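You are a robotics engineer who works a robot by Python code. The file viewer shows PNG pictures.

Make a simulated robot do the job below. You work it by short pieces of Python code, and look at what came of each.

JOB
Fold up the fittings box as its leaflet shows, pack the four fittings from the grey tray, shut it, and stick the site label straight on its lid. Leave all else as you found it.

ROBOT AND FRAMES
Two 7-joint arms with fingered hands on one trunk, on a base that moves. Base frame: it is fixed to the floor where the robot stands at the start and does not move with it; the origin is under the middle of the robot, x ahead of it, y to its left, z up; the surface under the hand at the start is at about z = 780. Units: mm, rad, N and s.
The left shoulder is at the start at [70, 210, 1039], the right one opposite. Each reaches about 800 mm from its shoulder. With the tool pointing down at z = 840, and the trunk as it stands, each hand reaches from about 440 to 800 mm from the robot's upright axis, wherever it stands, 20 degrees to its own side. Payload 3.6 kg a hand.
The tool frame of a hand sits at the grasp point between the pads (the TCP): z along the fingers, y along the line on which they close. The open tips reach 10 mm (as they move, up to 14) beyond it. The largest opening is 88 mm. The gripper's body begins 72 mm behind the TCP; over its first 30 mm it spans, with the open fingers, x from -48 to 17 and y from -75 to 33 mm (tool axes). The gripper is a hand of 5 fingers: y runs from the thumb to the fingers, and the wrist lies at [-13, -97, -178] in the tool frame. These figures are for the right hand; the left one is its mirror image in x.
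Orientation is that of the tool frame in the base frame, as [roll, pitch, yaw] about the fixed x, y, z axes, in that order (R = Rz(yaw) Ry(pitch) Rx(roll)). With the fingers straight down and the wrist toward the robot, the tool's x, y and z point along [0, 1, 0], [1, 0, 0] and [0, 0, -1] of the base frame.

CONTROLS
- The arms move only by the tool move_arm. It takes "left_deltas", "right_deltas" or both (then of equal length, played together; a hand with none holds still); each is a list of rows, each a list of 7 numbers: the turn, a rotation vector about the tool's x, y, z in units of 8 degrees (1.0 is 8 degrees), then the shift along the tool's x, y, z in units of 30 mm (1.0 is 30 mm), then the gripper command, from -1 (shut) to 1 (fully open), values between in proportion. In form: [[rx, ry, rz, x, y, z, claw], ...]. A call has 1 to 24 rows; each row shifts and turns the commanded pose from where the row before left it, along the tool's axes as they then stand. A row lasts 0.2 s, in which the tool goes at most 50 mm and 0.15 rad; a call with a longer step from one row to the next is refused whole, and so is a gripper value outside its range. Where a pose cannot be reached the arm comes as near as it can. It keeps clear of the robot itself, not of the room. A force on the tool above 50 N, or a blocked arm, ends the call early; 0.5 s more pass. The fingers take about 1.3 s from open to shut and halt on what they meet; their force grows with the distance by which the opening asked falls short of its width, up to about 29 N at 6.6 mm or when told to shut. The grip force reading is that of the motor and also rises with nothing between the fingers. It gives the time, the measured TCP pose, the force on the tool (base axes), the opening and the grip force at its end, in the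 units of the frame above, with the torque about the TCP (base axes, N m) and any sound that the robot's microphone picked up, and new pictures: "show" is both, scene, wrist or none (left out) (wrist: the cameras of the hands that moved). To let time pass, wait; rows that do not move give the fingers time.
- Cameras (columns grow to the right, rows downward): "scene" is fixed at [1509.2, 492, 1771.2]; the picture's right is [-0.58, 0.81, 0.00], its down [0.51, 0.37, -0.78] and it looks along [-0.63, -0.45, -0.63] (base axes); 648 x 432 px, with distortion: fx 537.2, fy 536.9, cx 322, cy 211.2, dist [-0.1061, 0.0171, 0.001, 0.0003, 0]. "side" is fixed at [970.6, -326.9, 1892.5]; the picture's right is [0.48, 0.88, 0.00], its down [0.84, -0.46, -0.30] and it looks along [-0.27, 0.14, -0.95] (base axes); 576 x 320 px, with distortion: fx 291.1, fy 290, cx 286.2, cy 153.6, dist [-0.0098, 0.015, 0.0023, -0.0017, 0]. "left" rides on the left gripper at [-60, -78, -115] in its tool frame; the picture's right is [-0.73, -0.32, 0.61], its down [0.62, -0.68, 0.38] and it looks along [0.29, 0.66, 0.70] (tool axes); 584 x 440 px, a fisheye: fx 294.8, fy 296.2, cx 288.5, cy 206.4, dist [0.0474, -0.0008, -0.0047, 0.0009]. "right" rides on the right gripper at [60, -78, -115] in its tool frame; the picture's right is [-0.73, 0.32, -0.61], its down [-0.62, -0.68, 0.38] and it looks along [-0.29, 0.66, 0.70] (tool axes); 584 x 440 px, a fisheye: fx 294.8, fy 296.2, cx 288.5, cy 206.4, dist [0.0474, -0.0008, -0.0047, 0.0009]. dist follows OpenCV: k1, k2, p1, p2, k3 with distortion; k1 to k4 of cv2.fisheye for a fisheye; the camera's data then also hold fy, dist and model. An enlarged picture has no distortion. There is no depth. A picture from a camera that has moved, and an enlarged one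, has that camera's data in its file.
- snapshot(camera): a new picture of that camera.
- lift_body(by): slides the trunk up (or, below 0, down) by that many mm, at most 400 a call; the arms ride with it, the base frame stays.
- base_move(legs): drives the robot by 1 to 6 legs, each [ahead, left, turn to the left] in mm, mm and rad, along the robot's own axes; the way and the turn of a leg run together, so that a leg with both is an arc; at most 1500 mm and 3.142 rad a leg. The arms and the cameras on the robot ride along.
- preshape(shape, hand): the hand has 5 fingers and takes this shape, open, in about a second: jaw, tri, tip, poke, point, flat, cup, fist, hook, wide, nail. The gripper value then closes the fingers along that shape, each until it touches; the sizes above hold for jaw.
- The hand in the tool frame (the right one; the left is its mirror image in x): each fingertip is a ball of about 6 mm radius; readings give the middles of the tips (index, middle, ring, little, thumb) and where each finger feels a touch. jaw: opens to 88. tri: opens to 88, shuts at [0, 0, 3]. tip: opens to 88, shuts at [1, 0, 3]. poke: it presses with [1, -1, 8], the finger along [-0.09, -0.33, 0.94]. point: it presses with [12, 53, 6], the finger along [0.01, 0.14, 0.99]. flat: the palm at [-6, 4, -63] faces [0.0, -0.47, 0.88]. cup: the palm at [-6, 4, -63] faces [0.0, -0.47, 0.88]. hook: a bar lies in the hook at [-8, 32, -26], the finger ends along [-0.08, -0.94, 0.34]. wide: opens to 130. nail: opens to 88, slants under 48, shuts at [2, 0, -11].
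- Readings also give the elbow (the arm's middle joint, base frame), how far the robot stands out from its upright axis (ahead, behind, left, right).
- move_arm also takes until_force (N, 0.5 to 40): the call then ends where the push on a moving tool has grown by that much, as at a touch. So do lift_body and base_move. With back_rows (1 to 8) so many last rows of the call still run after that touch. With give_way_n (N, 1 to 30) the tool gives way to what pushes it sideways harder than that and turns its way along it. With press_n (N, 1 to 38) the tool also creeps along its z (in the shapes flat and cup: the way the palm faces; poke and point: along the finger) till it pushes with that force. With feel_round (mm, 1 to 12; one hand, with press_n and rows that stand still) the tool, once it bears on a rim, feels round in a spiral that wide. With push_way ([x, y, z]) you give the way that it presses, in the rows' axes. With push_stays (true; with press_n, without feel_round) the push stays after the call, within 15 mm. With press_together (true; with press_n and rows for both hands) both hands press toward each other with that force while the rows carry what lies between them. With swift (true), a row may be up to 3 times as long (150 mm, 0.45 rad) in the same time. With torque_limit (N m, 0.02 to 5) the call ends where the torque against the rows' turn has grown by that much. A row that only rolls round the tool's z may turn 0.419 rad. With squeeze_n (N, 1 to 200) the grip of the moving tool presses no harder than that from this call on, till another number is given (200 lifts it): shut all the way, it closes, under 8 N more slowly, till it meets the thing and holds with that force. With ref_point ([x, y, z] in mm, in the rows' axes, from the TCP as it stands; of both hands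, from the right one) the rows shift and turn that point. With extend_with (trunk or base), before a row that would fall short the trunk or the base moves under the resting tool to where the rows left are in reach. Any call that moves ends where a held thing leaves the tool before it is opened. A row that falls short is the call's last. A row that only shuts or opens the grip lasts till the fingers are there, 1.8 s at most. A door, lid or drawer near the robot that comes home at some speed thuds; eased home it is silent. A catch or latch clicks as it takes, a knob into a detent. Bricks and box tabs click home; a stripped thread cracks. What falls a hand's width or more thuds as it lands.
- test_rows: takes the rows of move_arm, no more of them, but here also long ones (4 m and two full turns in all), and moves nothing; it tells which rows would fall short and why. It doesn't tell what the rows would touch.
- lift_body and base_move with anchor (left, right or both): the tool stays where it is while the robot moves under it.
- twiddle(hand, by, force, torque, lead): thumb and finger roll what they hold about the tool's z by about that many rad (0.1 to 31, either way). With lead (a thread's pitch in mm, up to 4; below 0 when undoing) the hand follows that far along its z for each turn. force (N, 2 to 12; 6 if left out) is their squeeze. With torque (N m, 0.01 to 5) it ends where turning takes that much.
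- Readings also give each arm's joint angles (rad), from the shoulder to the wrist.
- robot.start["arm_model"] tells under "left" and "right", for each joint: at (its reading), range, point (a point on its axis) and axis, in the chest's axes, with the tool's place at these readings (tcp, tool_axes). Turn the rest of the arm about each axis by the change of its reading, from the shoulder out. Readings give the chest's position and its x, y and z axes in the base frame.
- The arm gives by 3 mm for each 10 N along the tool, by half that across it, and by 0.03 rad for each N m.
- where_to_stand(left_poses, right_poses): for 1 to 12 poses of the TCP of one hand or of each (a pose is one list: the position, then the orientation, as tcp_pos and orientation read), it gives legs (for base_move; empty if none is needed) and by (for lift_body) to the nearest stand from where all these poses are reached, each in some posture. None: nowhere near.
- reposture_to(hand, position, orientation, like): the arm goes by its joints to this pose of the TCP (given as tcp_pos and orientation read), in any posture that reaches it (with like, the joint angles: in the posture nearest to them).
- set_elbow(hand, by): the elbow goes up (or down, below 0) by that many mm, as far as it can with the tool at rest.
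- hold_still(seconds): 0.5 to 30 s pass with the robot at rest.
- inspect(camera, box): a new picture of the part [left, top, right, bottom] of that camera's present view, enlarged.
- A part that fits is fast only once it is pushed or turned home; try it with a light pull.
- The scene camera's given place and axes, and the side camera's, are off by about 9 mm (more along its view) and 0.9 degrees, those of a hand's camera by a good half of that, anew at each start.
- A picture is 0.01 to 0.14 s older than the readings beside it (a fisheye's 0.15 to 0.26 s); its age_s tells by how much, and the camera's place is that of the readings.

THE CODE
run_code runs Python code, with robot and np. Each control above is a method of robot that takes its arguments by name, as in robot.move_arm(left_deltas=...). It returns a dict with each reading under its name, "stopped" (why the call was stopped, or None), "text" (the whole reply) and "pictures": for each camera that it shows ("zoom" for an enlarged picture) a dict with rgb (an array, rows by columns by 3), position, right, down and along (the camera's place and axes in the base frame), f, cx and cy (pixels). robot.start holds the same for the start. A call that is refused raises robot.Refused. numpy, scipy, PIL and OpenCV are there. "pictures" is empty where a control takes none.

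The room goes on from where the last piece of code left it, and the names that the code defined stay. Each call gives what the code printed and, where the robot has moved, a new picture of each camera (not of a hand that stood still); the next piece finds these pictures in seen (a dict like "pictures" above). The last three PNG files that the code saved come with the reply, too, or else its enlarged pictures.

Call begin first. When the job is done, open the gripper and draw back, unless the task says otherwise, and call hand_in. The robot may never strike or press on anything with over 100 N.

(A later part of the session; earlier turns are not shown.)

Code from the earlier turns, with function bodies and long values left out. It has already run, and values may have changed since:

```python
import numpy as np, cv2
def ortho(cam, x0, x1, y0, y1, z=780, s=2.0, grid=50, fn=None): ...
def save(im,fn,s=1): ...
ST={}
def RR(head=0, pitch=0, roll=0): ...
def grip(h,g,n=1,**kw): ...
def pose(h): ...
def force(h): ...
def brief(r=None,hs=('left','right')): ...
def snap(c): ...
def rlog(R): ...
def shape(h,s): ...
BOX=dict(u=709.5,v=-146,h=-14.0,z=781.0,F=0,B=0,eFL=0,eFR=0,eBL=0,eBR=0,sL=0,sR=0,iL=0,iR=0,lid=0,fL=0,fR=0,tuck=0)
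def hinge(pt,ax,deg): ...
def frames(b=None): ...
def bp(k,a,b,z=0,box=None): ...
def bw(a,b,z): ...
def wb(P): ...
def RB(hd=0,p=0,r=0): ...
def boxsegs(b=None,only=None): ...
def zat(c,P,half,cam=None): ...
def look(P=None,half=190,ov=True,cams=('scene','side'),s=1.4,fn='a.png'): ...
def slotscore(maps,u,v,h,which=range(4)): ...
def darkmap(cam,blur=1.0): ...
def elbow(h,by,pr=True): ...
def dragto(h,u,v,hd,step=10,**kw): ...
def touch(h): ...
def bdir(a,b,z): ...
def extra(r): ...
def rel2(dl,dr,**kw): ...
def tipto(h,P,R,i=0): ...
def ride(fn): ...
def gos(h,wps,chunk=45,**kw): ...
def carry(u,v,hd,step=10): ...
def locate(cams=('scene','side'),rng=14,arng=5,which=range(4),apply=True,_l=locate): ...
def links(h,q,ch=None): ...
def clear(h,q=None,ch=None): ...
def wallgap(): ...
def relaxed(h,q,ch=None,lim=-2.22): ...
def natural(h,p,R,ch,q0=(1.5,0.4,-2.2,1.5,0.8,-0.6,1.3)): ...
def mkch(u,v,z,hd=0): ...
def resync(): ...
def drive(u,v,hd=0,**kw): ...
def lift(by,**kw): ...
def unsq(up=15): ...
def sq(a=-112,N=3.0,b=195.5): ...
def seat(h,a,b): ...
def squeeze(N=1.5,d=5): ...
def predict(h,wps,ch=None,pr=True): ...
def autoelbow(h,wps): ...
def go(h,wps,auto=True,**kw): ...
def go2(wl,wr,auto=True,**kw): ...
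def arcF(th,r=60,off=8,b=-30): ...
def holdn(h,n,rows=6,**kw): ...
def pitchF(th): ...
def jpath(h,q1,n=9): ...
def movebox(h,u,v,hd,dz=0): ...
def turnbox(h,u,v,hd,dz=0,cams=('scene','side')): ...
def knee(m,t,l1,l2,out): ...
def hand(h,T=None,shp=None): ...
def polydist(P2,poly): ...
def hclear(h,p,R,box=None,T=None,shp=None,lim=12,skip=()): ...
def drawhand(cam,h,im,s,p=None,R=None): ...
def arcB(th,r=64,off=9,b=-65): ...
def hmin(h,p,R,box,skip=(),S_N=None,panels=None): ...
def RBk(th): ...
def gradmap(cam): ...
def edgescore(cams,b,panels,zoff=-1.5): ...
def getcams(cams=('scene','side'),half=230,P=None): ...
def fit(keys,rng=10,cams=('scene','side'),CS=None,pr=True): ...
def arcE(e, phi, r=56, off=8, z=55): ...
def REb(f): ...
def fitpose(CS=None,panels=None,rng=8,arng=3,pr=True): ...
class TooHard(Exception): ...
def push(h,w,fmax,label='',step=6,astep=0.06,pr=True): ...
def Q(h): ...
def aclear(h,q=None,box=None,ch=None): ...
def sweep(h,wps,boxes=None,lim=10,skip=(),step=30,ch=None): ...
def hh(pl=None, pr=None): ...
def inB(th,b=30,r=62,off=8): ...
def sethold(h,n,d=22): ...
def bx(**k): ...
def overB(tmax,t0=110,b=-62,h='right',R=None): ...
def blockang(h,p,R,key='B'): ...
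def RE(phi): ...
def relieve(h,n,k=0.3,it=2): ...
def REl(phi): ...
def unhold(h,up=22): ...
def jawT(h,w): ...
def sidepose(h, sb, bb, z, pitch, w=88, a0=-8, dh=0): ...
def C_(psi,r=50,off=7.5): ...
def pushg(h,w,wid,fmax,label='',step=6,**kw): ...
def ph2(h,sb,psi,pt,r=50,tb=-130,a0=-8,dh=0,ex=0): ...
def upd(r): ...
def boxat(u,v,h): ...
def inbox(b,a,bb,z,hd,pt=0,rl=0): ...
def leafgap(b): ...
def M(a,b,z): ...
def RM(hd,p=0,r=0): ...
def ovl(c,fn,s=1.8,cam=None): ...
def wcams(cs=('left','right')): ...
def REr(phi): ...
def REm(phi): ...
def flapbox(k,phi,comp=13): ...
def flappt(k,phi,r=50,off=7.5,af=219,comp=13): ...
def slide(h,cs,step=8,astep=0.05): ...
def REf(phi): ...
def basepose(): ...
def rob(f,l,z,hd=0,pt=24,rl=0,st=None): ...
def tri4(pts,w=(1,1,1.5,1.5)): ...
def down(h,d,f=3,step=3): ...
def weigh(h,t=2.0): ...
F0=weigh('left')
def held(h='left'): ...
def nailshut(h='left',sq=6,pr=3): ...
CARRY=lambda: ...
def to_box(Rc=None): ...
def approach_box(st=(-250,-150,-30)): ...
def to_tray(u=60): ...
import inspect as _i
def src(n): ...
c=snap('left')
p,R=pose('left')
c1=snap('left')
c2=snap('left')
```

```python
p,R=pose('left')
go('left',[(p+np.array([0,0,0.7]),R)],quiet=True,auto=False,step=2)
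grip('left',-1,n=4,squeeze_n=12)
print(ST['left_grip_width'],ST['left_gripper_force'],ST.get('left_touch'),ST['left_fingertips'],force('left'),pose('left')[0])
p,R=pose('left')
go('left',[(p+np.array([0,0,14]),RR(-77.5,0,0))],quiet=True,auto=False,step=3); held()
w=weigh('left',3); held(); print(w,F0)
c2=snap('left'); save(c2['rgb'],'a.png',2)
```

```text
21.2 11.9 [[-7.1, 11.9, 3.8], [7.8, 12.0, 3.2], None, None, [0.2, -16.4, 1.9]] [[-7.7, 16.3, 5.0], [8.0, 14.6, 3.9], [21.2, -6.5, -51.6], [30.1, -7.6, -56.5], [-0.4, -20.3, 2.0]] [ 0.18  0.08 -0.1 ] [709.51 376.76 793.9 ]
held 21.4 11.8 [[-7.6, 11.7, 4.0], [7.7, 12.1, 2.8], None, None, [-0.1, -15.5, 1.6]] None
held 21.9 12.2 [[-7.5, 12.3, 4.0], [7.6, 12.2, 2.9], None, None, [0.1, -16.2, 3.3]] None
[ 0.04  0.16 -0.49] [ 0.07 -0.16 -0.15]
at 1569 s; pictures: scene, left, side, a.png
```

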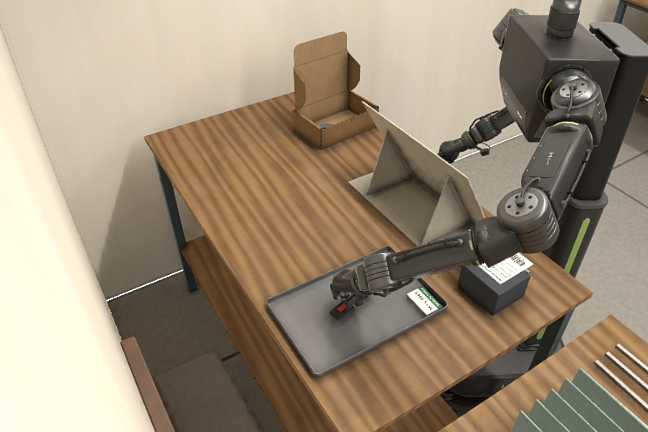

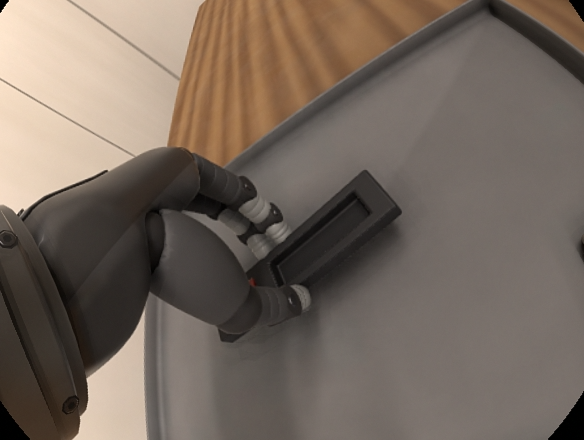

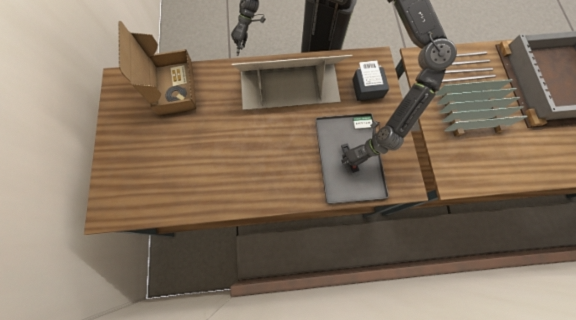

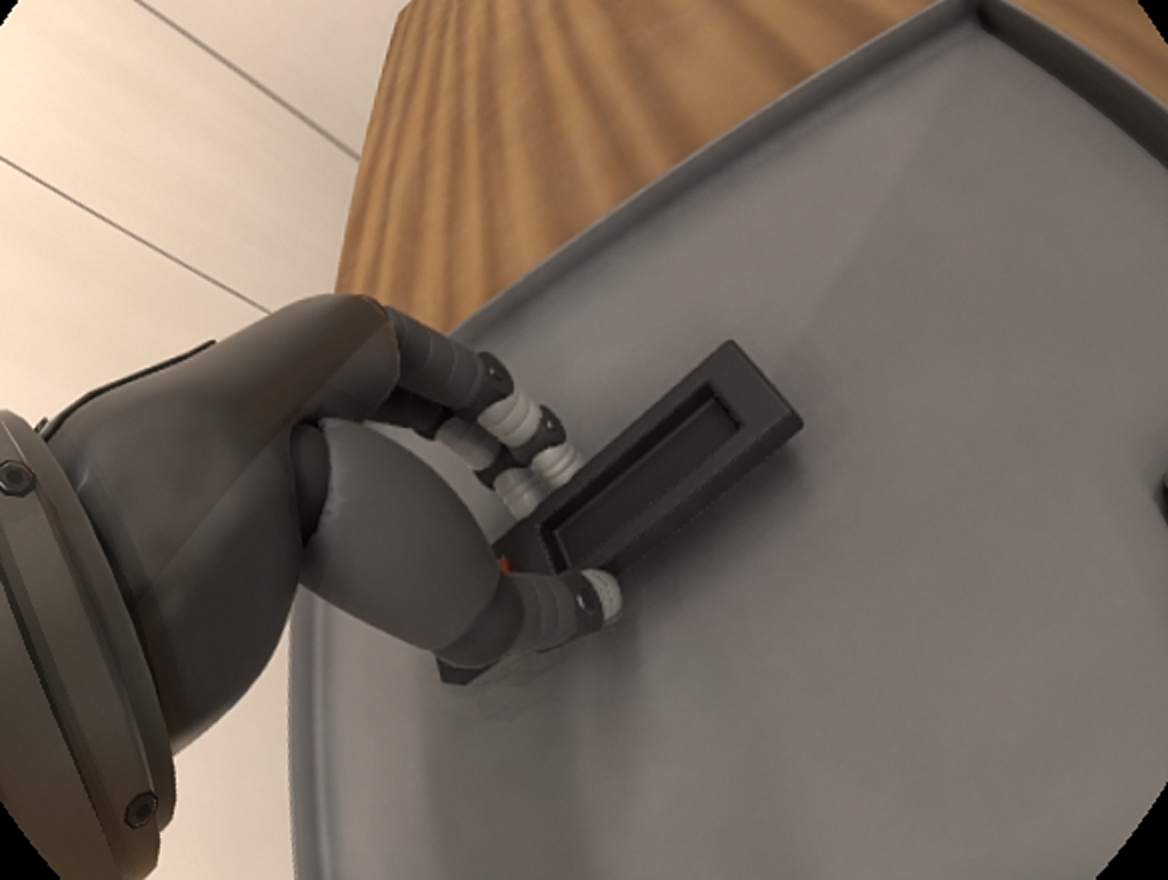

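```python
go('left',[(np.array([690,385,815.]),RR(-40,0,0))],quiet=True,auto=False,step=6,astep=0.05); held(); print(Q('left'),clear('left'))
t=ST['left_touch']
assert t[0] and t[1] and t[4] and max(t[0][2],t[1][2],t[4][2])<6.5
to_box(RR(-40,0,0))
print(basepose())
```

```text
held 21.5 12.3 [[-7.0, 11.6, 2.5], [7.2, 12.3, 2.7], None, None, [0.9, -15.9, 2.1]] None
[1.21, 1.12, -1.85, 1.57, 0.86, -0.41, 0.77] {'leaf': 157, 'wall': 1093, 'table': 120}
held 21.7 11.9 [[-7.5, 12.2, 2.6], [7.4, 11.9, 3.2], None, None, [-0.3, -15.8, 2.1]] None
held 21.8 12.3 [[-6.3, 12.0, 3.3], [7.1, 11.7, 3.0], None, None, [-0.2, -16.3, 2.4]] None
[1.37, 1.85, -1.84, 2.17, 1.13, -0.53, 0.33] {'leaf': 134, 'wall': 1164, 'table': 231}
base T [-397.57  345.75] hd -29.4 None {'leaf': 205, 'wall': 1168, 'table': 247} {'leaf': 642, 'wall': 674, 'table': 621} 698
held 21.8 12.5 [[-6.6, 11.8, 3.6], [6.6, 12.5, 3.0], None, None, [0.6, -16.1, 2.1]] None
base T [-404.35 -144.79] hd -29.4 None {'leaf': 170, 'wall': 678, 'table': 252} {'leaf': 792, 'wall': 183, 'table': 631} 207
held 21.8 11.6 [[-7.3, 12.2, 2.8], [7.0, 13.1, 3.4], None, None, [-0.2, -15.7, 1.6]] None
(np.float64(-404.35162136808094), np.float64(-144.79176874741208), np.float64(-29.398596049601153))
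at 1584 s; pictures: scene, right, left, side
```

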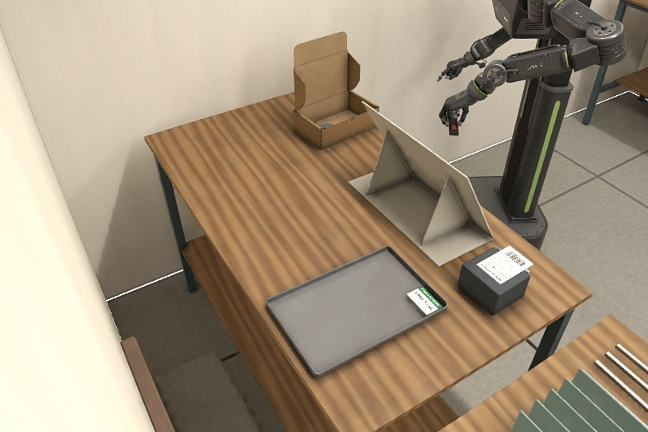

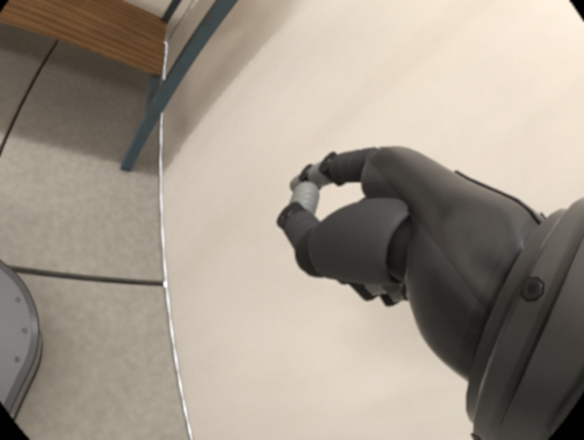

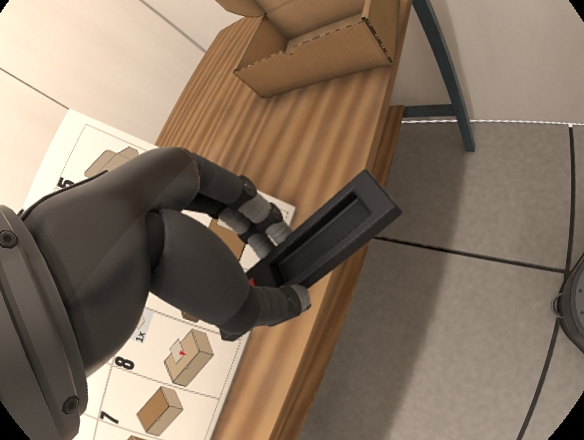

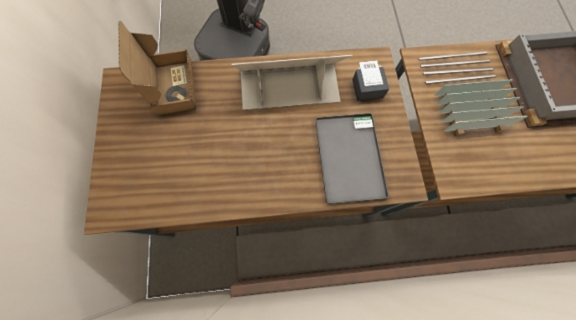

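```python
approach_box()
print(BOX)
go('left',[(bw(0,-42,150),RB(0,0,0))],quiet=True,auto=False,step=12,astep=0.06); held(); print(Q('left'),clear('left'))
c=snap('left'); save(c['rgb'],'a.png',2)
ovl('left','b.png')
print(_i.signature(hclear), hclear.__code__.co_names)
```

```text
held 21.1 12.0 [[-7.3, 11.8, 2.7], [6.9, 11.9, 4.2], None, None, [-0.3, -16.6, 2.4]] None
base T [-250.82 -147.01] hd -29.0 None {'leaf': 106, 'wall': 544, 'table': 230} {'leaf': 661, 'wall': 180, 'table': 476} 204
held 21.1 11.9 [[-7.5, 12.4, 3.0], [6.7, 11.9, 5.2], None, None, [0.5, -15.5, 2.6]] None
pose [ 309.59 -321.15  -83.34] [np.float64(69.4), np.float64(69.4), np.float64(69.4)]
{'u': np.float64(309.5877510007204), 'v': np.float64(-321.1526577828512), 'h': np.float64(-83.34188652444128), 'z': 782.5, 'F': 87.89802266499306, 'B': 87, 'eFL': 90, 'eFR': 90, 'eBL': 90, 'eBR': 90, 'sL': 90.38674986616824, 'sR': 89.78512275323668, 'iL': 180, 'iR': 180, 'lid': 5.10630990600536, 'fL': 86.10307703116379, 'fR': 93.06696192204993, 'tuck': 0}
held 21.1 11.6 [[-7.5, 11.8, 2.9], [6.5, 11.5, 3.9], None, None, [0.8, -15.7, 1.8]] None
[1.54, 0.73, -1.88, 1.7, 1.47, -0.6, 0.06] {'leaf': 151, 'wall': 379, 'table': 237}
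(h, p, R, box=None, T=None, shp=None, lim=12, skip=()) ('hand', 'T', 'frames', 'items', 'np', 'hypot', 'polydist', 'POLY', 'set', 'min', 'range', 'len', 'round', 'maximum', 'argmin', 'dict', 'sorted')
at 1593 s; pictures: scene, right, left, side, a.png, b.png
```

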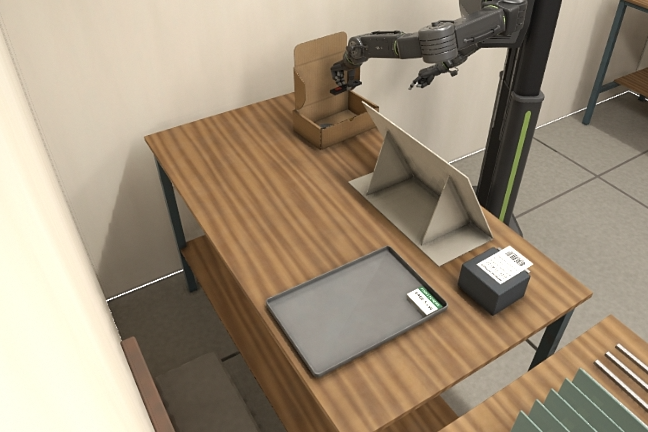

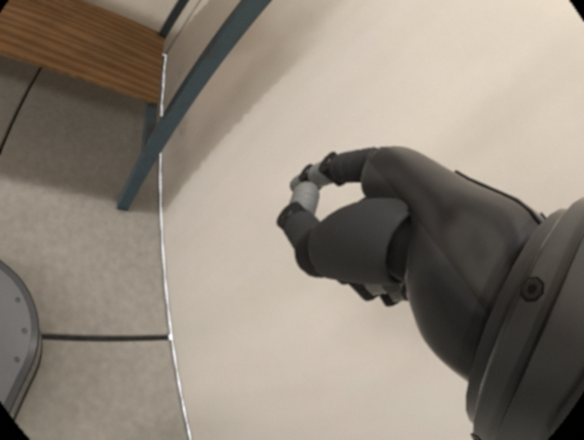

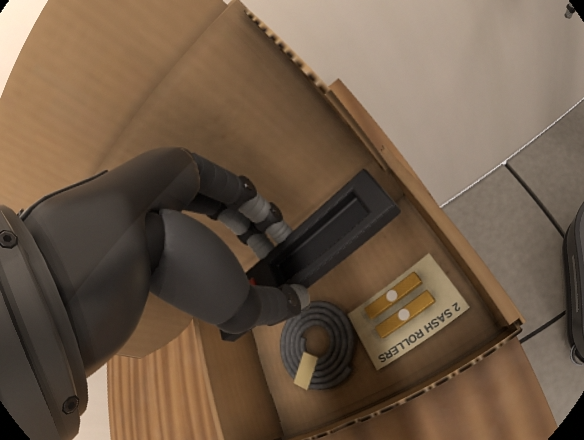

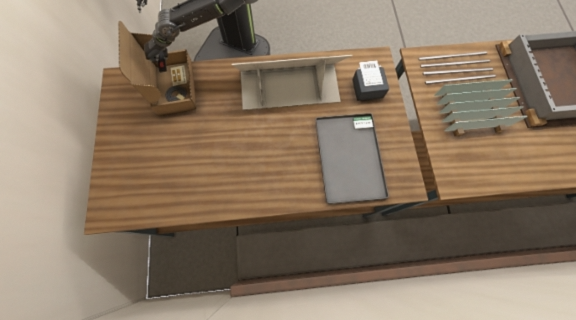

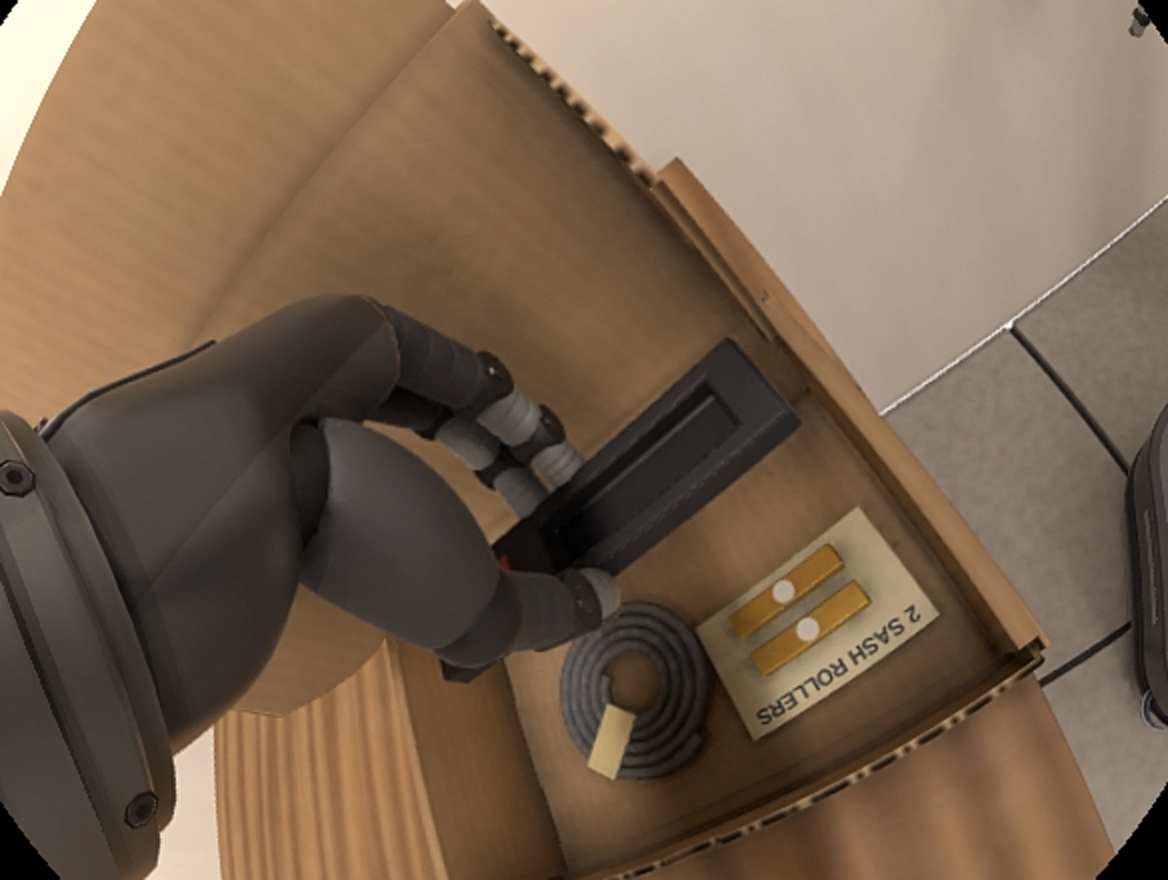

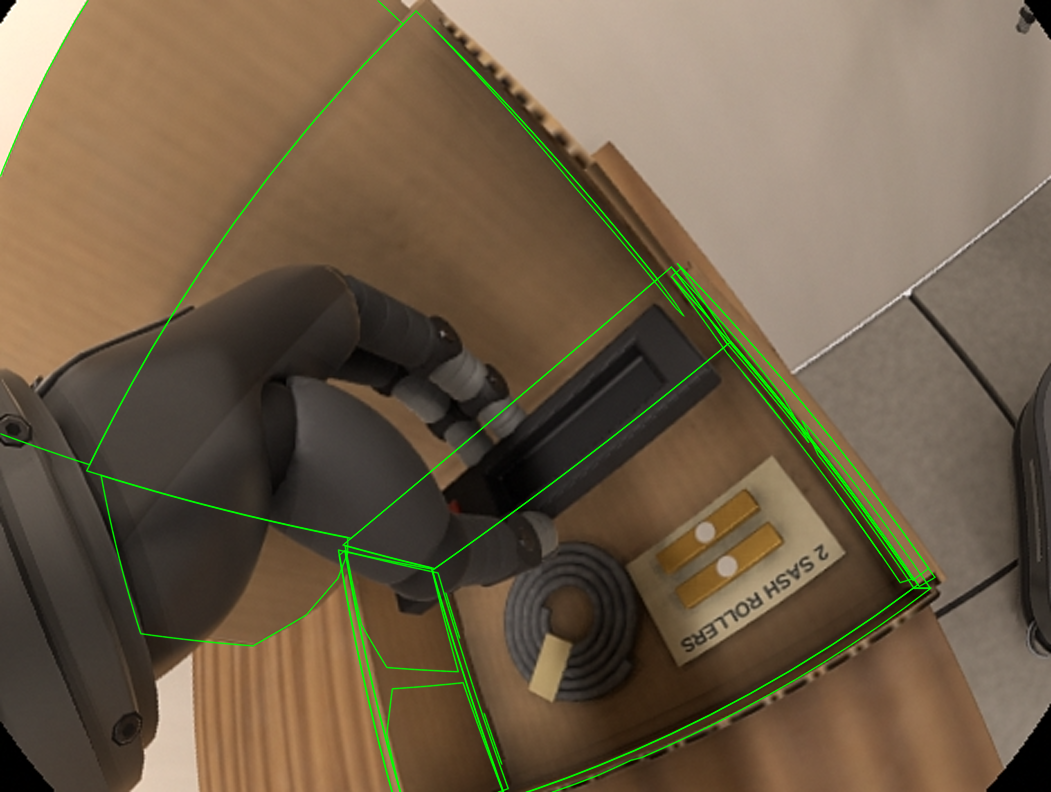

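```python
for a in (36,42,48):
    for pt in (0,10,18):
        print(a,pt,hclear('left',bw(a,-40,11),RB(0,pt,0),lim=25))
print(bw(0,0,0))
```

```text
36 0 {'Mm/B': -1, 'Mp/B': -1, 'Id/bot': 1, 'Md/bot': 2, 'Td/bot': 3, 'Im/B': 3, 'Ip/B': 3, 'Id/table': 4, 'Md/B': 11, 'Rp/B': 12, 'Rm/B': 12, 'Mm/bot': 14, 'Im/bot': 14, 'Id/B': 14, 'Mp/lid': 15, 'Ip/lid': 17, 'Lp/B': 19, 'Lm/B': 19, 'Rp/lid': 21, 'palm/lid': 23, 'Tp/bot': 24, 'Lp/lid': 24}
36 10 {'Td/bot': -1, 'Td/table': 2, 'Id/bot': 4, 'Mm/B': 4, 'Mp/B': 4, 'Md/bot': 5, 'Im/B': 8, 'Ip/B': 8, 'Md/B': 14, 'Id/B': 16, 'Rp/B': 17, 'Rm/B': 17, 'Im/bot': 18, 'cam/rR': 18, 'Tp/bot': 19, 'Mm/bot': 19, 'cam/iR': 19, 'cam/F': 20, 'Mp/lid': 21, 'cam/sR': 23, 'Ip/lid': 24, 'cam/eFR': 24}
36 18 {'Td/bot': -4, 'Td/table': -1, 'cam/F': 2, 'cam/rR': 5, 'Id/bot': 6, 'cam/iR': 6, 'Md/bot': 7, 'ring/F': 9, 'Mm/B': 9, 'Mp/B': 9, 'cam/eFR': 10, 'cam/sR': 10, 'Im/B': 13, 'Ip/B': 13, 'Tp/bot': 15, 'Md/B': 16, 'Id/B': 18, 'Im/bot': 21, 'Rp/B': 21, 'Rm/B': 21, 'Mm/bot': 22, 'Mm/lid': 25, 'Mp/lid': 25}
42 0 {'Mm/B': -7, 'Mp/B': -7, 'Im/B': -3, 'Ip/B': -3, 'Id/bot': 1, 'Md/bot': 2, 'Td/bot': 3, 'Id/table': 4, 'Md/B': 5, 'Rp/B': 6, 'Rm/B': 6, 'Id/B': 8, 'Mp/lid': 10, 'Ip/lid': 12, 'Lp/B': 13, 'Lm/B': 13, 'Mm/bot': 14, 'Im/bot': 14, 'Rp/lid': 15, 'palm/lid': 17, 'Lp/lid': 18, 'palm/B': 21, 'Tp/bot': 24}
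42 10 {'Mm/B': -2, 'Mp/B': -2, 'Td/bot': -1, 'Im/B': 2, 'Ip/B': 2, 'Td/table': 2, 'Id/bot': 4, 'Md/bot': 5, 'Md/B': 8, 'Id/B': 10, 'Rp/B': 11, 'Rm/B': 11, 'Mp/lid': 17, 'Im/bot': 18, 'cam/rR': 18, 'Tp/bot': 19, 'Mm/bot': 19, 'Lp/B': 19, 'Lm/B': 19, 'Ip/lid': 19, 'cam/iR': 19, 'cam/F': 23, 'cam/sR': 23, 'Mm/lid': 24, 'Rp/lid': 24, 'cam/eFR': 24, 'Im/lid': 25}
42 18 {'Td/bot': -4, 'Td/table': -1, 'cam/F': 3, 'Mm/B': 3, 'Mp/B': 3, 'cam/rR': 4, 'cam/iR': 5, 'Id/bot': 6, 'Md/bot': 7, 'Im/B': 7, 'Ip/B': 7, 'cam/sR': 9, 'ring/F': 10, 'Md/B': 10, 'cam/eFR': 10, 'Id/B': 12, 'Tp/bot': 15, 'Rp/B': 15, 'Rm/B': 15, 'Mp/lid': 20, 'Im/bot': 21, 'Mm/bot': 22, 'Mm/lid': 22, 'Ip/lid': 23, 'Im/lid': 24}
48 0 {'Im/B': -9, 'Ip/B': -9, 'Mm/B': -7, 'Mp/B': -7, 'Md/B': -1, 'Rp/B': 0, 'Rm/B': 0, 'Id/bot': 1, 'Md/bot': 2, 'Id/B': 2, 'Td/bot': 3, 'Id/table': 4, 'Mp/lid': 6, 'Lp/B': 7, 'Lm/B': 7, 'Ip/lid': 7, 'Rp/lid': 9, 'palm/lid': 11, 'Lp/lid': 12, 'Mm/bot': 14, 'Im/bot': 14, 'palm/B': 16, 'Rd/B': 23, 'Tp/bot': 24, 'Ld/B': 24, 'Lm/lid': 24}
48 10 {'Mm/B': -8, 'Mp/B': -8, 'Im/B': -4, 'Ip/B': -4, 'Td/bot': -1, 'Md/B': 2, 'Td/table': 2, 'Id/bot': 4, 'Id/B': 4, 'Md/bot': 5, 'Rp/B': 5, 'Rm/B': 5, 'Mp/lid': 12, 'Lp/B': 13, 'Lm/B': 13, 'Ip/lid': 14, 'Im/bot': 18, 'Rp/lid': 18, 'cam/rR': 18, 'Tp/bot': 19, 'Mm/bot': 19, 'cam/iR': 19, 'Lp/lid': 22, 'Mm/lid': 23, 'Im/lid': 23, 'cam/sR': 23, 'cam/eFR': 25}
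48 18 {'Td/bot': -4, 'Mm/B': -3, 'Mp/B': -3, 'Td/table': -1, 'Im/B': 1, 'Ip/B': 1, 'Md/B': 4, 'cam/rR': 4, 'cam/iR': 4, 'cam/F': 5, 'Id/bot': 6, 'Id/B': 6, 'Md/bot': 7, 'Rp/B': 9, 'Rm/B': 9, 'cam/sR': 9, 'cam/eFR': 10, 'ring/F': 13, 'Tp/bot': 15, 'Mp/lid': 15, 'Ip/lid': 18, 'Lp/B': 19, 'Lm/B': 19, 'Mm/lid': 19, 'Im/bot': 21, 'Im/lid': 21, 'Mm/bot': 22, 'wrist/F': 24, 'Rp/lid': 25}
[ 309.59 -321.15  782.5 ]
at 1593 s; pictures: none, as the robot has not moved
```

```python
go('left',[(bw(27,-38,100),RB(0,3,0)),(bw(27,-38,36),RB(0,3,0))],quiet=True,auto=False,step=7,astep=0.05); held(); print(wb(pose('left')[0]),force('left'),clear('left'))
c=snap('left'); save(c['rgb'],'a.png',2)
down('left',26,f=1.5,step=2); print(wb(pose('left')[0]))
c=snap('left'); save(c['rgb'],'b.png',2)
```

```text
held 21.7 11.9 [[-7.1, 12.2, 4.2], [6.5, 11.7, 3.1], None, None, [-0.7, -16.1, 2.1]] None
[ 26.19 -39.09  37.2 ] [-0.01 -0.22 -1.2 ] {'leaf': 124, 'wall': 355, 'table': 121}
down stopped in row 11 (left hand): the force on the tool changed by as much as was asked; the commanded pose now lies on the row's line, as far along as the tool got tcp [ 274.2 -352.9  801.2] F [-0.5 -0.  -1. ] tipz [797.6 799.5 856.3 860.6 798.2] [[-6.6, 12.3, 4.1], [6.7, 12.3, 3.5], None, None, [-0.2, -16.4, 1.1]]
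[ 27.46 -38.8   18.7 ]
at 1599 s; pictures: scene, left, side, a.png, b.png
```

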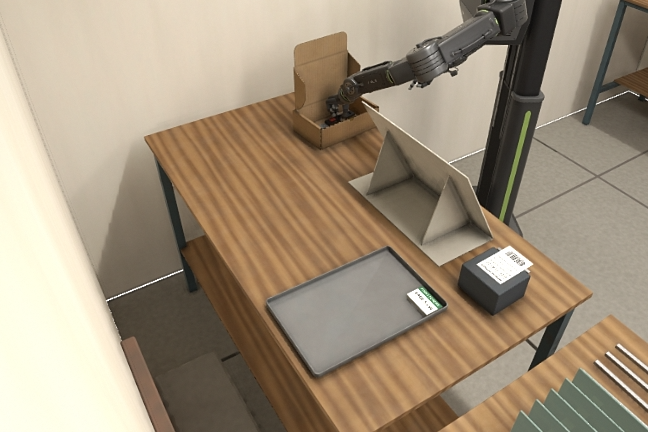

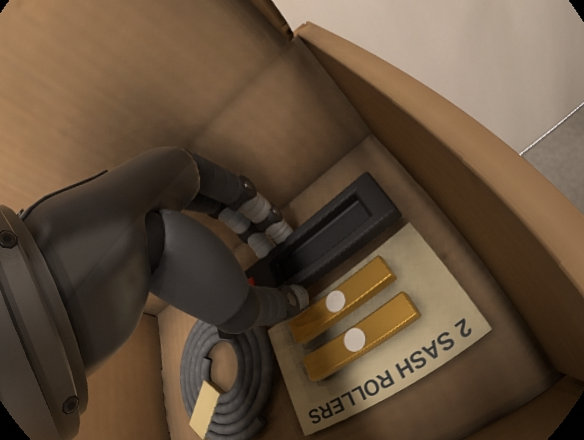

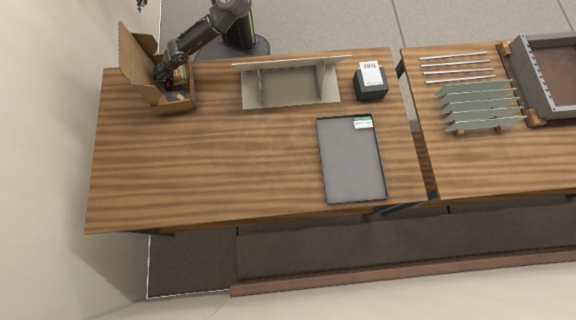

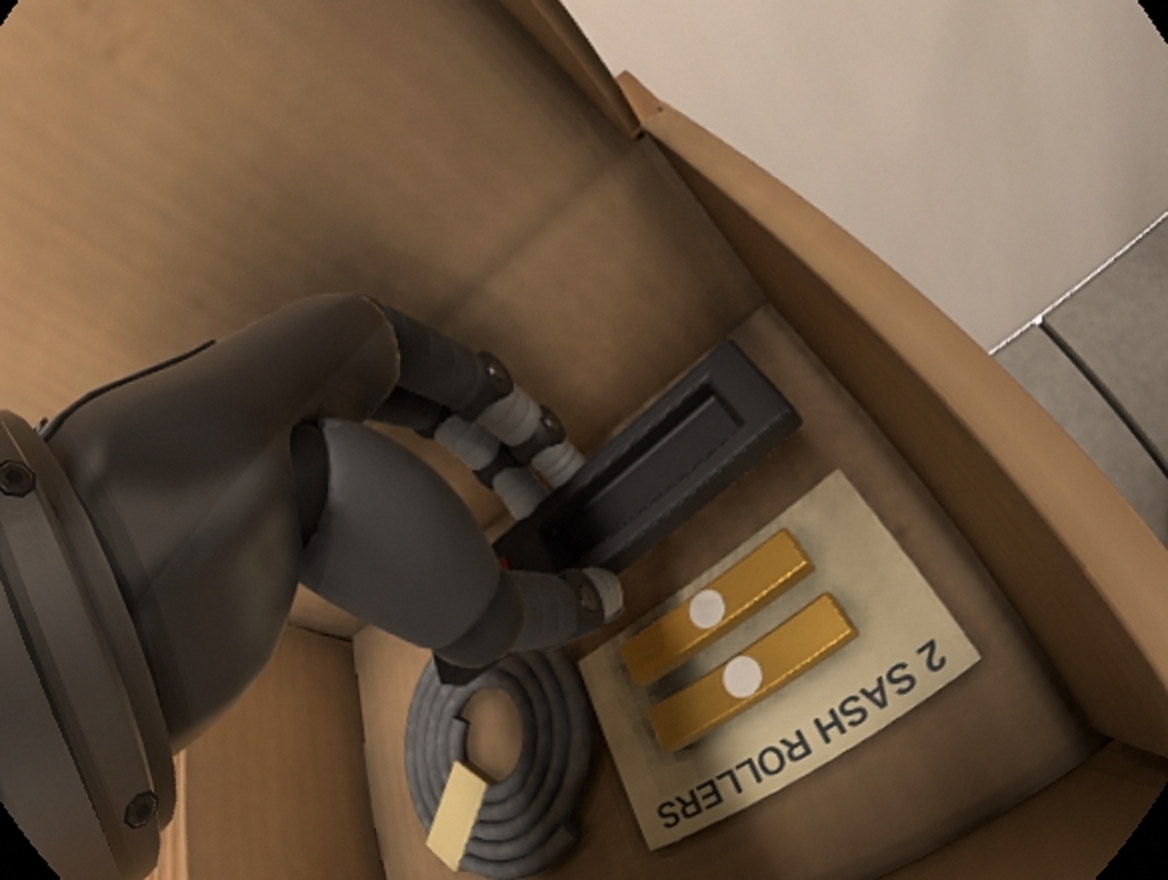

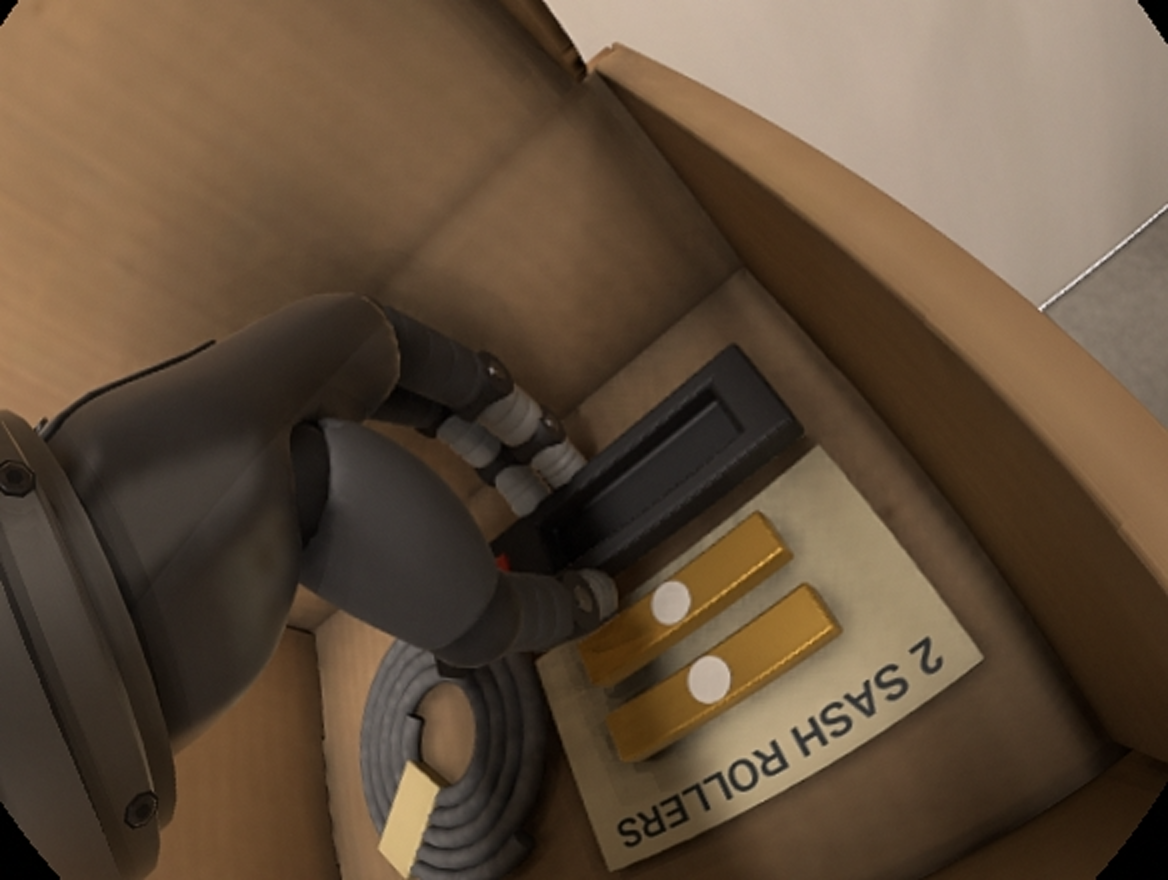

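```python
go('left',[(bw(31,-39,18),RB(0,3,0))],quiet=True,auto=False,step=2); print(force('left'))
down('left',4,f=1.5,step=1); print(wb(pose('left')[0]))
grip('left',33/44-1,n=3); print(force('left'),ST['left_touch'] if 'left_touch' in ST else None, ST['left_grip_width'])
go('left',[(bw(28,-39,45),RB(0,3,0))],quiet=True,auto=False,step=4); print(force('left'))
go('left',[(bw(10,-39,130),RB(0,3,0))],quiet=True,auto=False,step=8)
c=snap('left'); save(c['rgb'],'b.png',2)
```

```text
[ 1.05 -0.41 -0.2 ]
down stopped in row 4 (left hand): the force on the tool changed by as much as was asked; the commanded pose now lies on the row's line, as far along as the tool got tcp [ 271.2 -355.1  797.5] F [1.1 0.7 0.2] tipz [793.8 795.9 852.8 857.1 794.2] [[-7.3, 11.4, 3.4], [7.5, 11.6, 3.4], None, None, [0.4, -16.1, 2.7]]
[ 29.31 -42.11  15.  ]
[ 0.57  0.69 -0.7 ] [None, [8.2, 49.9, -28.4], None, None, None] 33.9
[-0.84  0.18 -0.2 ]
at 1609 s; pictures: scene, left, side, b.png
```

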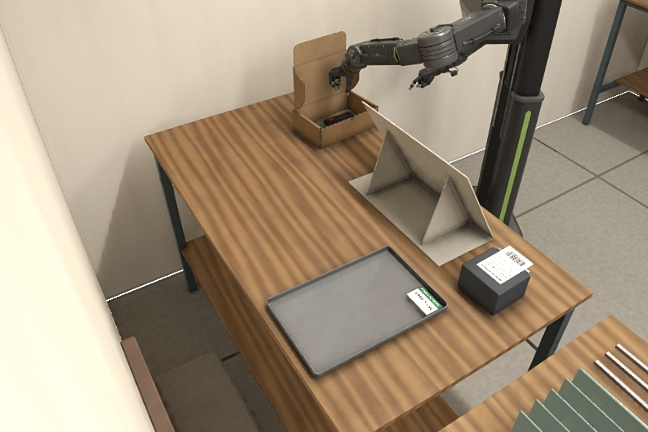

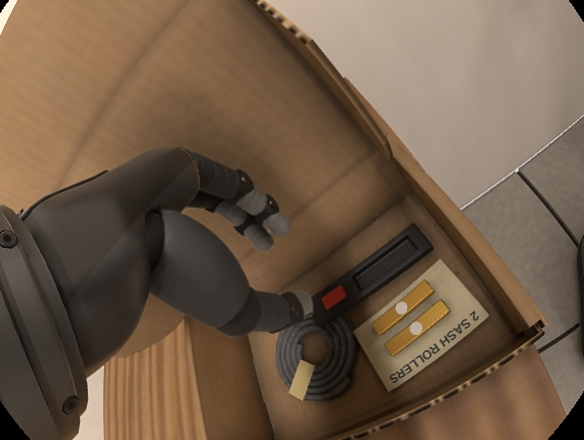

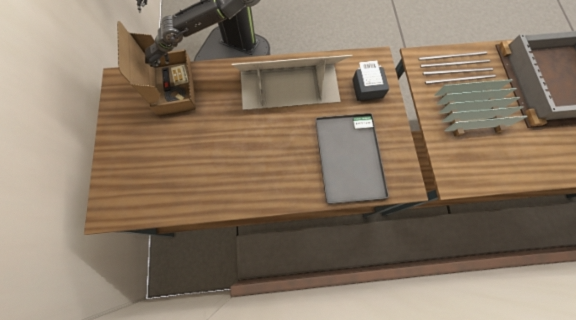

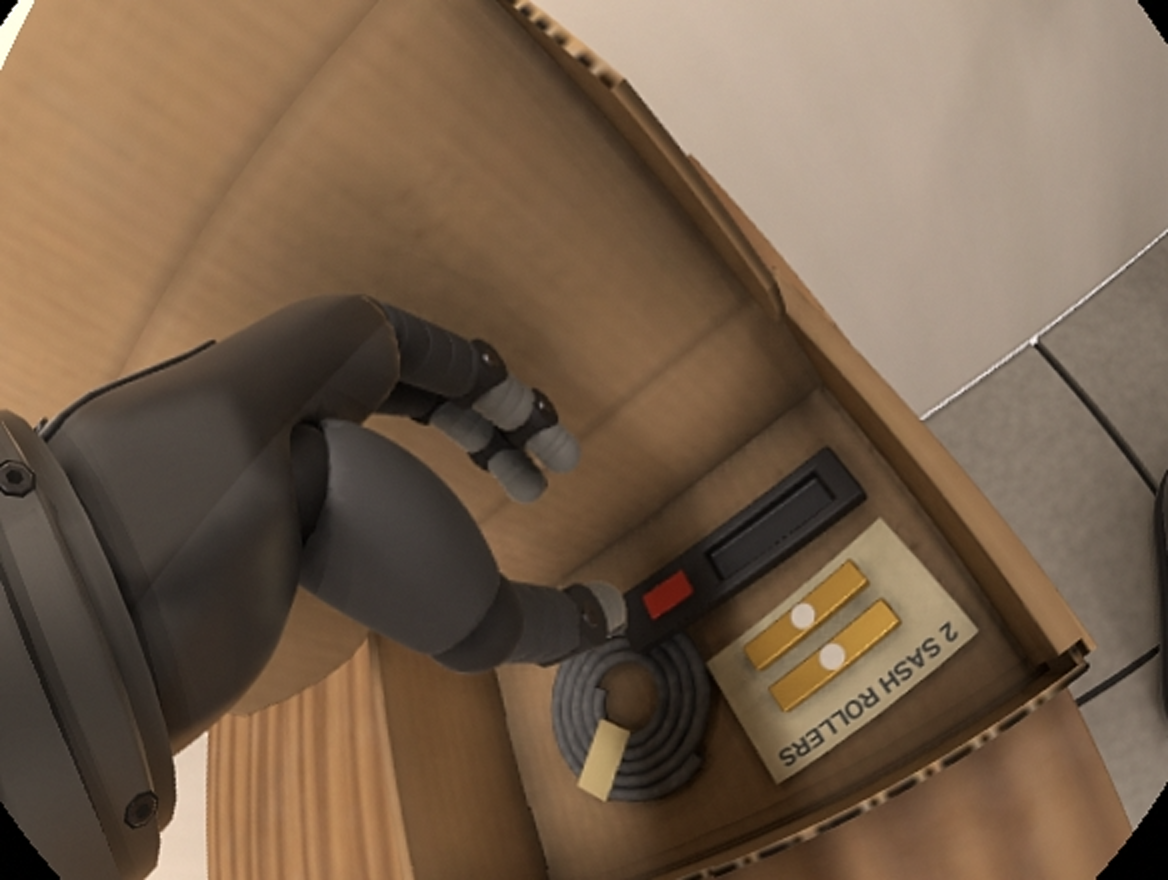

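```python
go('left',[(bw(-10,-39,160),RB(0,0,0)),(np.array([125,-160,925.]),RR(-40,0,0))],quiet=True,auto=False,step=15,astep=0.08); print(Q('left'),clear('left'))
to_tray(u=-60)
print(basepose(), pose('left')[0])
c=snap('left'); save(c['rgb'],'b.png',2)
```

```text
Traceback (most recent call last):
  File "code213", line 2, in <module>
    go('left',[(bw(-10,-39,160),RB(0,0,0)),(np.array([125,-160,925.]),RR(-40,0,0))],quiet=True,auto=False,step=15,astep=0.08); print(Q('left'),clear('left'))
    ~~^^^^^^^^^^^^^^^^^^^^^^^^^^^^^^^^^^^^^^^^^^^^^^^^^^^^^^^^^^^^^^^^^^^^^^^^^^^^^^^^^^^^^^^^^^^^^^^^^^^^^^^^^^^^^^^^^^^^^^^
Unsafe: left clearance 145 err 0.07719991249797034
at 1609 s; pictures: none, as the robot has not moved
```

```python
print(Q('left'),clear('left'))
go('left',[(bw(-10,-39,160),RB(0,0,0))],quiet=True,auto=False,step=15,astep=0.08); print(Q('left'),clear('left'))
p,R=pose('left'); print(p, basepose())
go('left',[(np.array([p[0],p[1],950.]),RR(-45,0,0))],quiet=True,auto=False,step=15,astep=0.08); print(Q('left'),clear('left'))
print(CARRY())
```

```text
[1.43, 0.72, -1.84, 1.64, 1.42, -0.52, 0.03] {'leaf': 140, 'wall': 373, 'table': 215}
[1.5, 0.78, -1.83, 1.72, 1.46, -0.63, 0.03] {'leaf': 150, 'wall': 393, 'table': 248}
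[ 271.66 -314.33  944.4 ] (np.float64(-250.91358448087328), np.float64(-147.0520422264161), np.float64(-28.99752559300957))
[1.46, 0.74, -1.78, 1.89, 0.81, -0.98, 1.15] {'leaf': 173, 'wall': 393, 'table': 256}
(array([269.09,  37.95, 925.  ]), array([[ 0.57,  0.82,  0.  ],
       [ 0.82, -0.57,  0.  ],
       [ 0.  ,  0.  , -1.  ]]))
at 1612 s; pictures: scene, left, side
```

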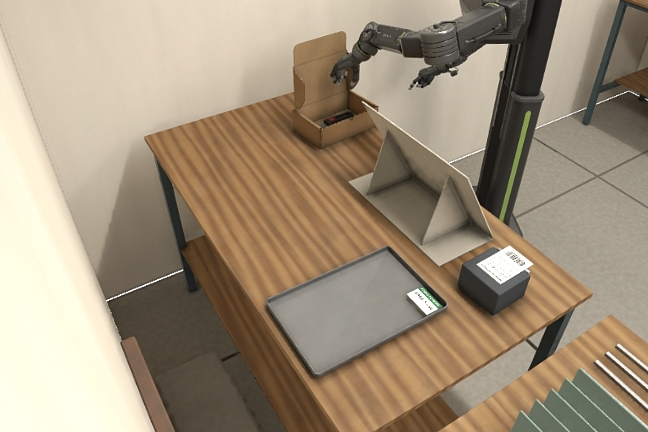

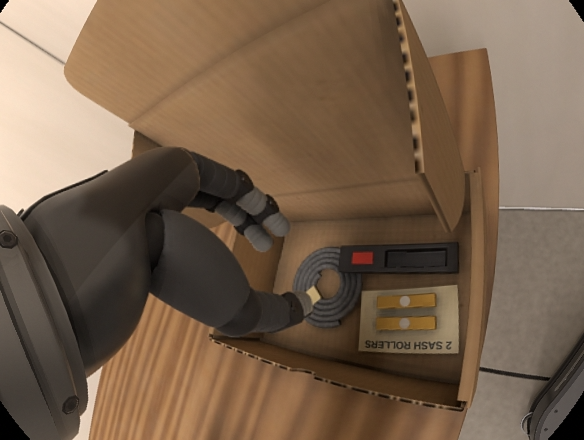

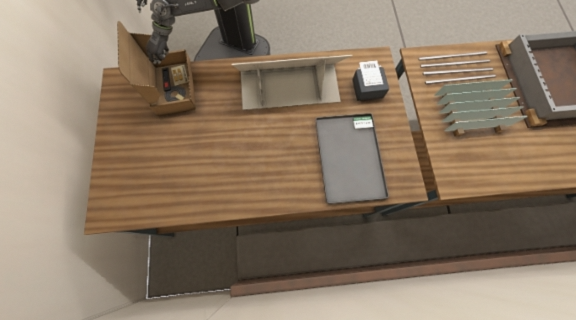

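```python
go('left',[(np.array([275,-165,935.]),RR(-40,0,0))],quiet=True,auto=False,step=15,astep=0.08); print(Q('left'),clear('left'))
to_tray(u=-60)
print(basepose(), pose('left')[0])
c=snap('left'); save(c['rgb'],'b.png',2)
```

```text
[1.46, 1.22, -1.85, 2.17, 0.72, -0.88, 1.09] {'leaf': 112, 'wall': 544, 'table': 240}
base T [-401.7  -137.63] hd -29.3 None {'leaf': 204, 'wall': 549, 'table': 257} {'leaf': 788, 'wall': 186, 'table': 627} 213
[1.35, 1.84, -1.84, 2.2, 0.97, -0.55, 0.55]
base T [-403.28  335.84] hd -29.5 None {'leaf': 203, 'wall': 1156, 'table': 250} {'leaf': 651, 'wall': 663, 'table': 630} 688
base T [-57.6  340.41] hd -29.6 None {'leaf': 105, 'wall': 1160, 'table': 227} {'leaf': 311, 'wall': 667, 'table': 284} 692
base T [-61.   345.69] hd -29.3 None {'leaf': 109, 'wall': 1163, 'table': 228} {'leaf': 314, 'wall': 671, 'table': 287} 697
(np.float64(-60.999164719527805), np.float64(345.69175851257995), np.float64(-29.34130027008807)) [460.8 523.9 924.3]
at 1626 s; pictures: scene, right, left, side, b.png
```

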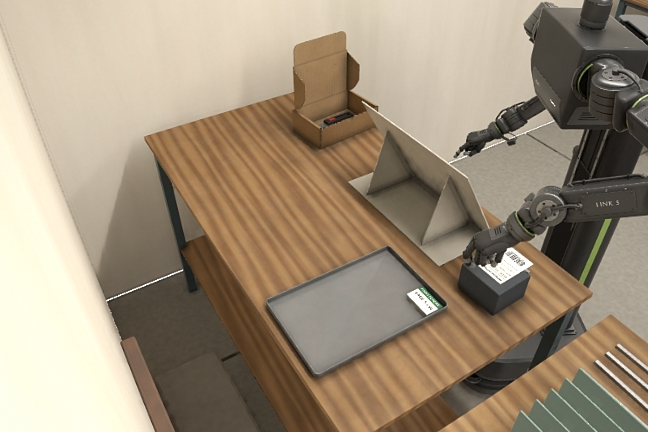

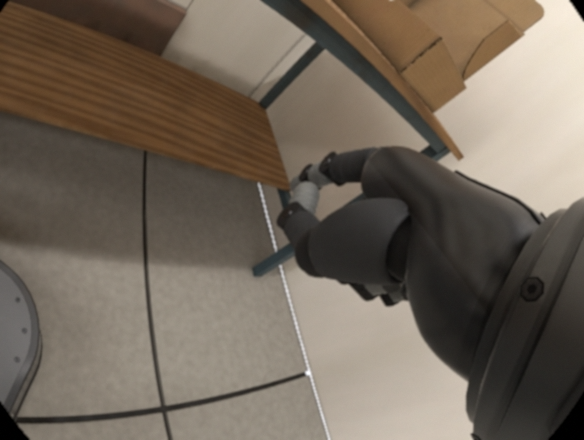

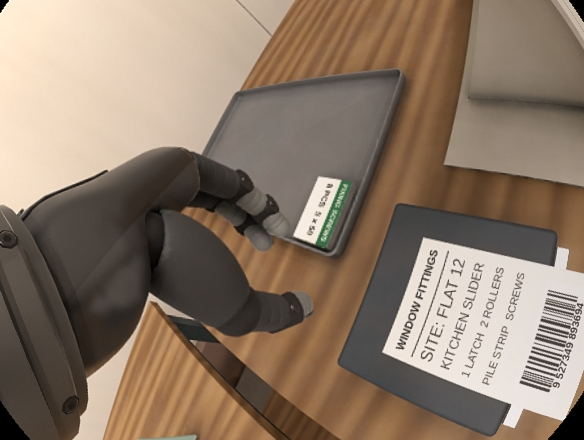

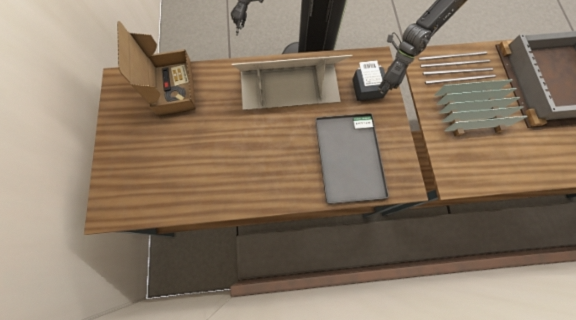

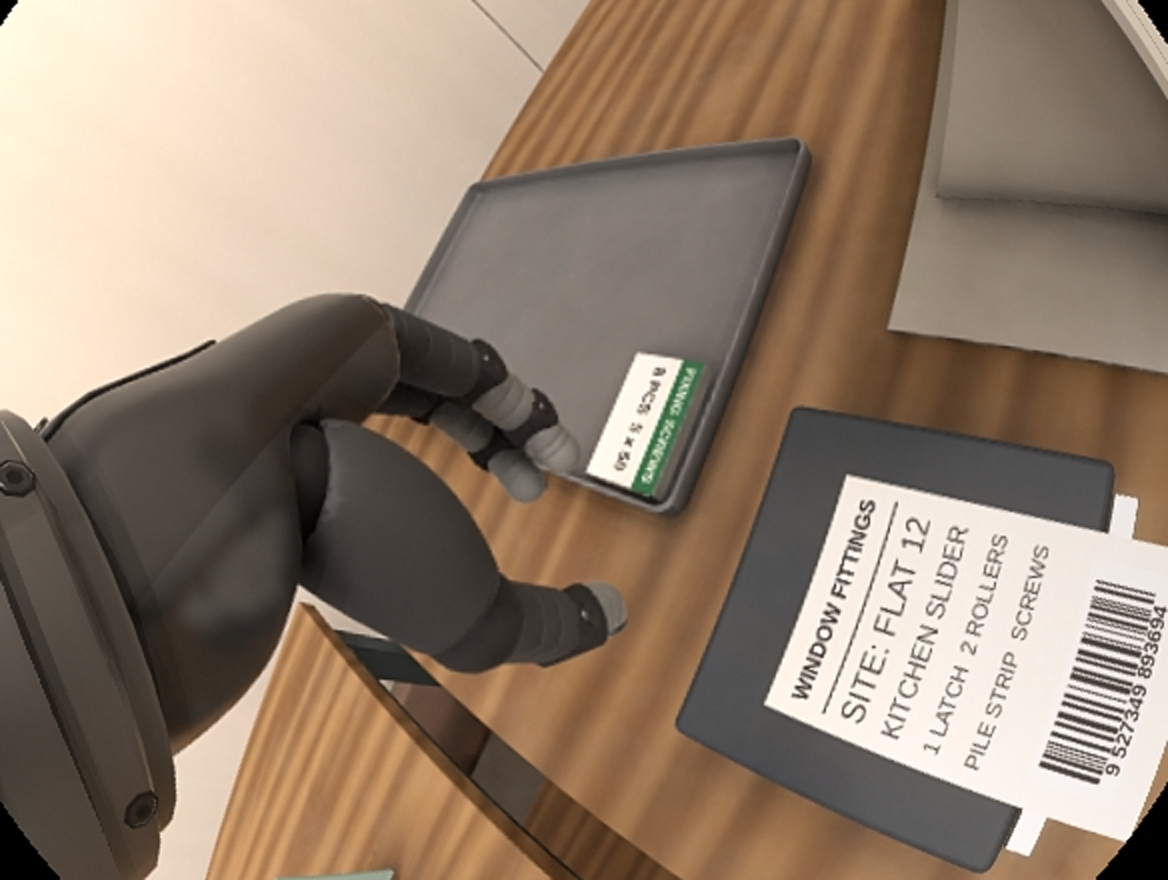

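```python
LABS=[snap('left')]
for P,hd in [((440,540,960),-45),((480,545,935),-10)]:
    go('left',[(np.array(P,float),RR(hd,0,0))],quiet=True,auto=False,step=12,astep=0.08); print(Q('left'),clear('left'))
    LABS.append(snap('left'))
for i,c in enumerate(LABS):
    print(c['position'])
save(LABS[1]['rgb'],'a.png',2); save(LABS[2]['rgb'],'b.png',2)
```

```text
[1.27, 1.97, -1.68, 2.24, 1.4, -0.56, 0.03] {'leaf': 130, 'wall': 1164, 'table': 267}
[1.4, 1.82, -1.85, 2.24, 0.68, -0.83, 1.16] {'leaf': 85, 'wall': 1164, 'table': 239}
[ 360.96  519.2  1037.81]
[ 339.6   552.68 1076.6 ]
[ 393.18  498.32 1047.41]
at 1629 s; pictures: scene, left, side, a.png, b.png
```

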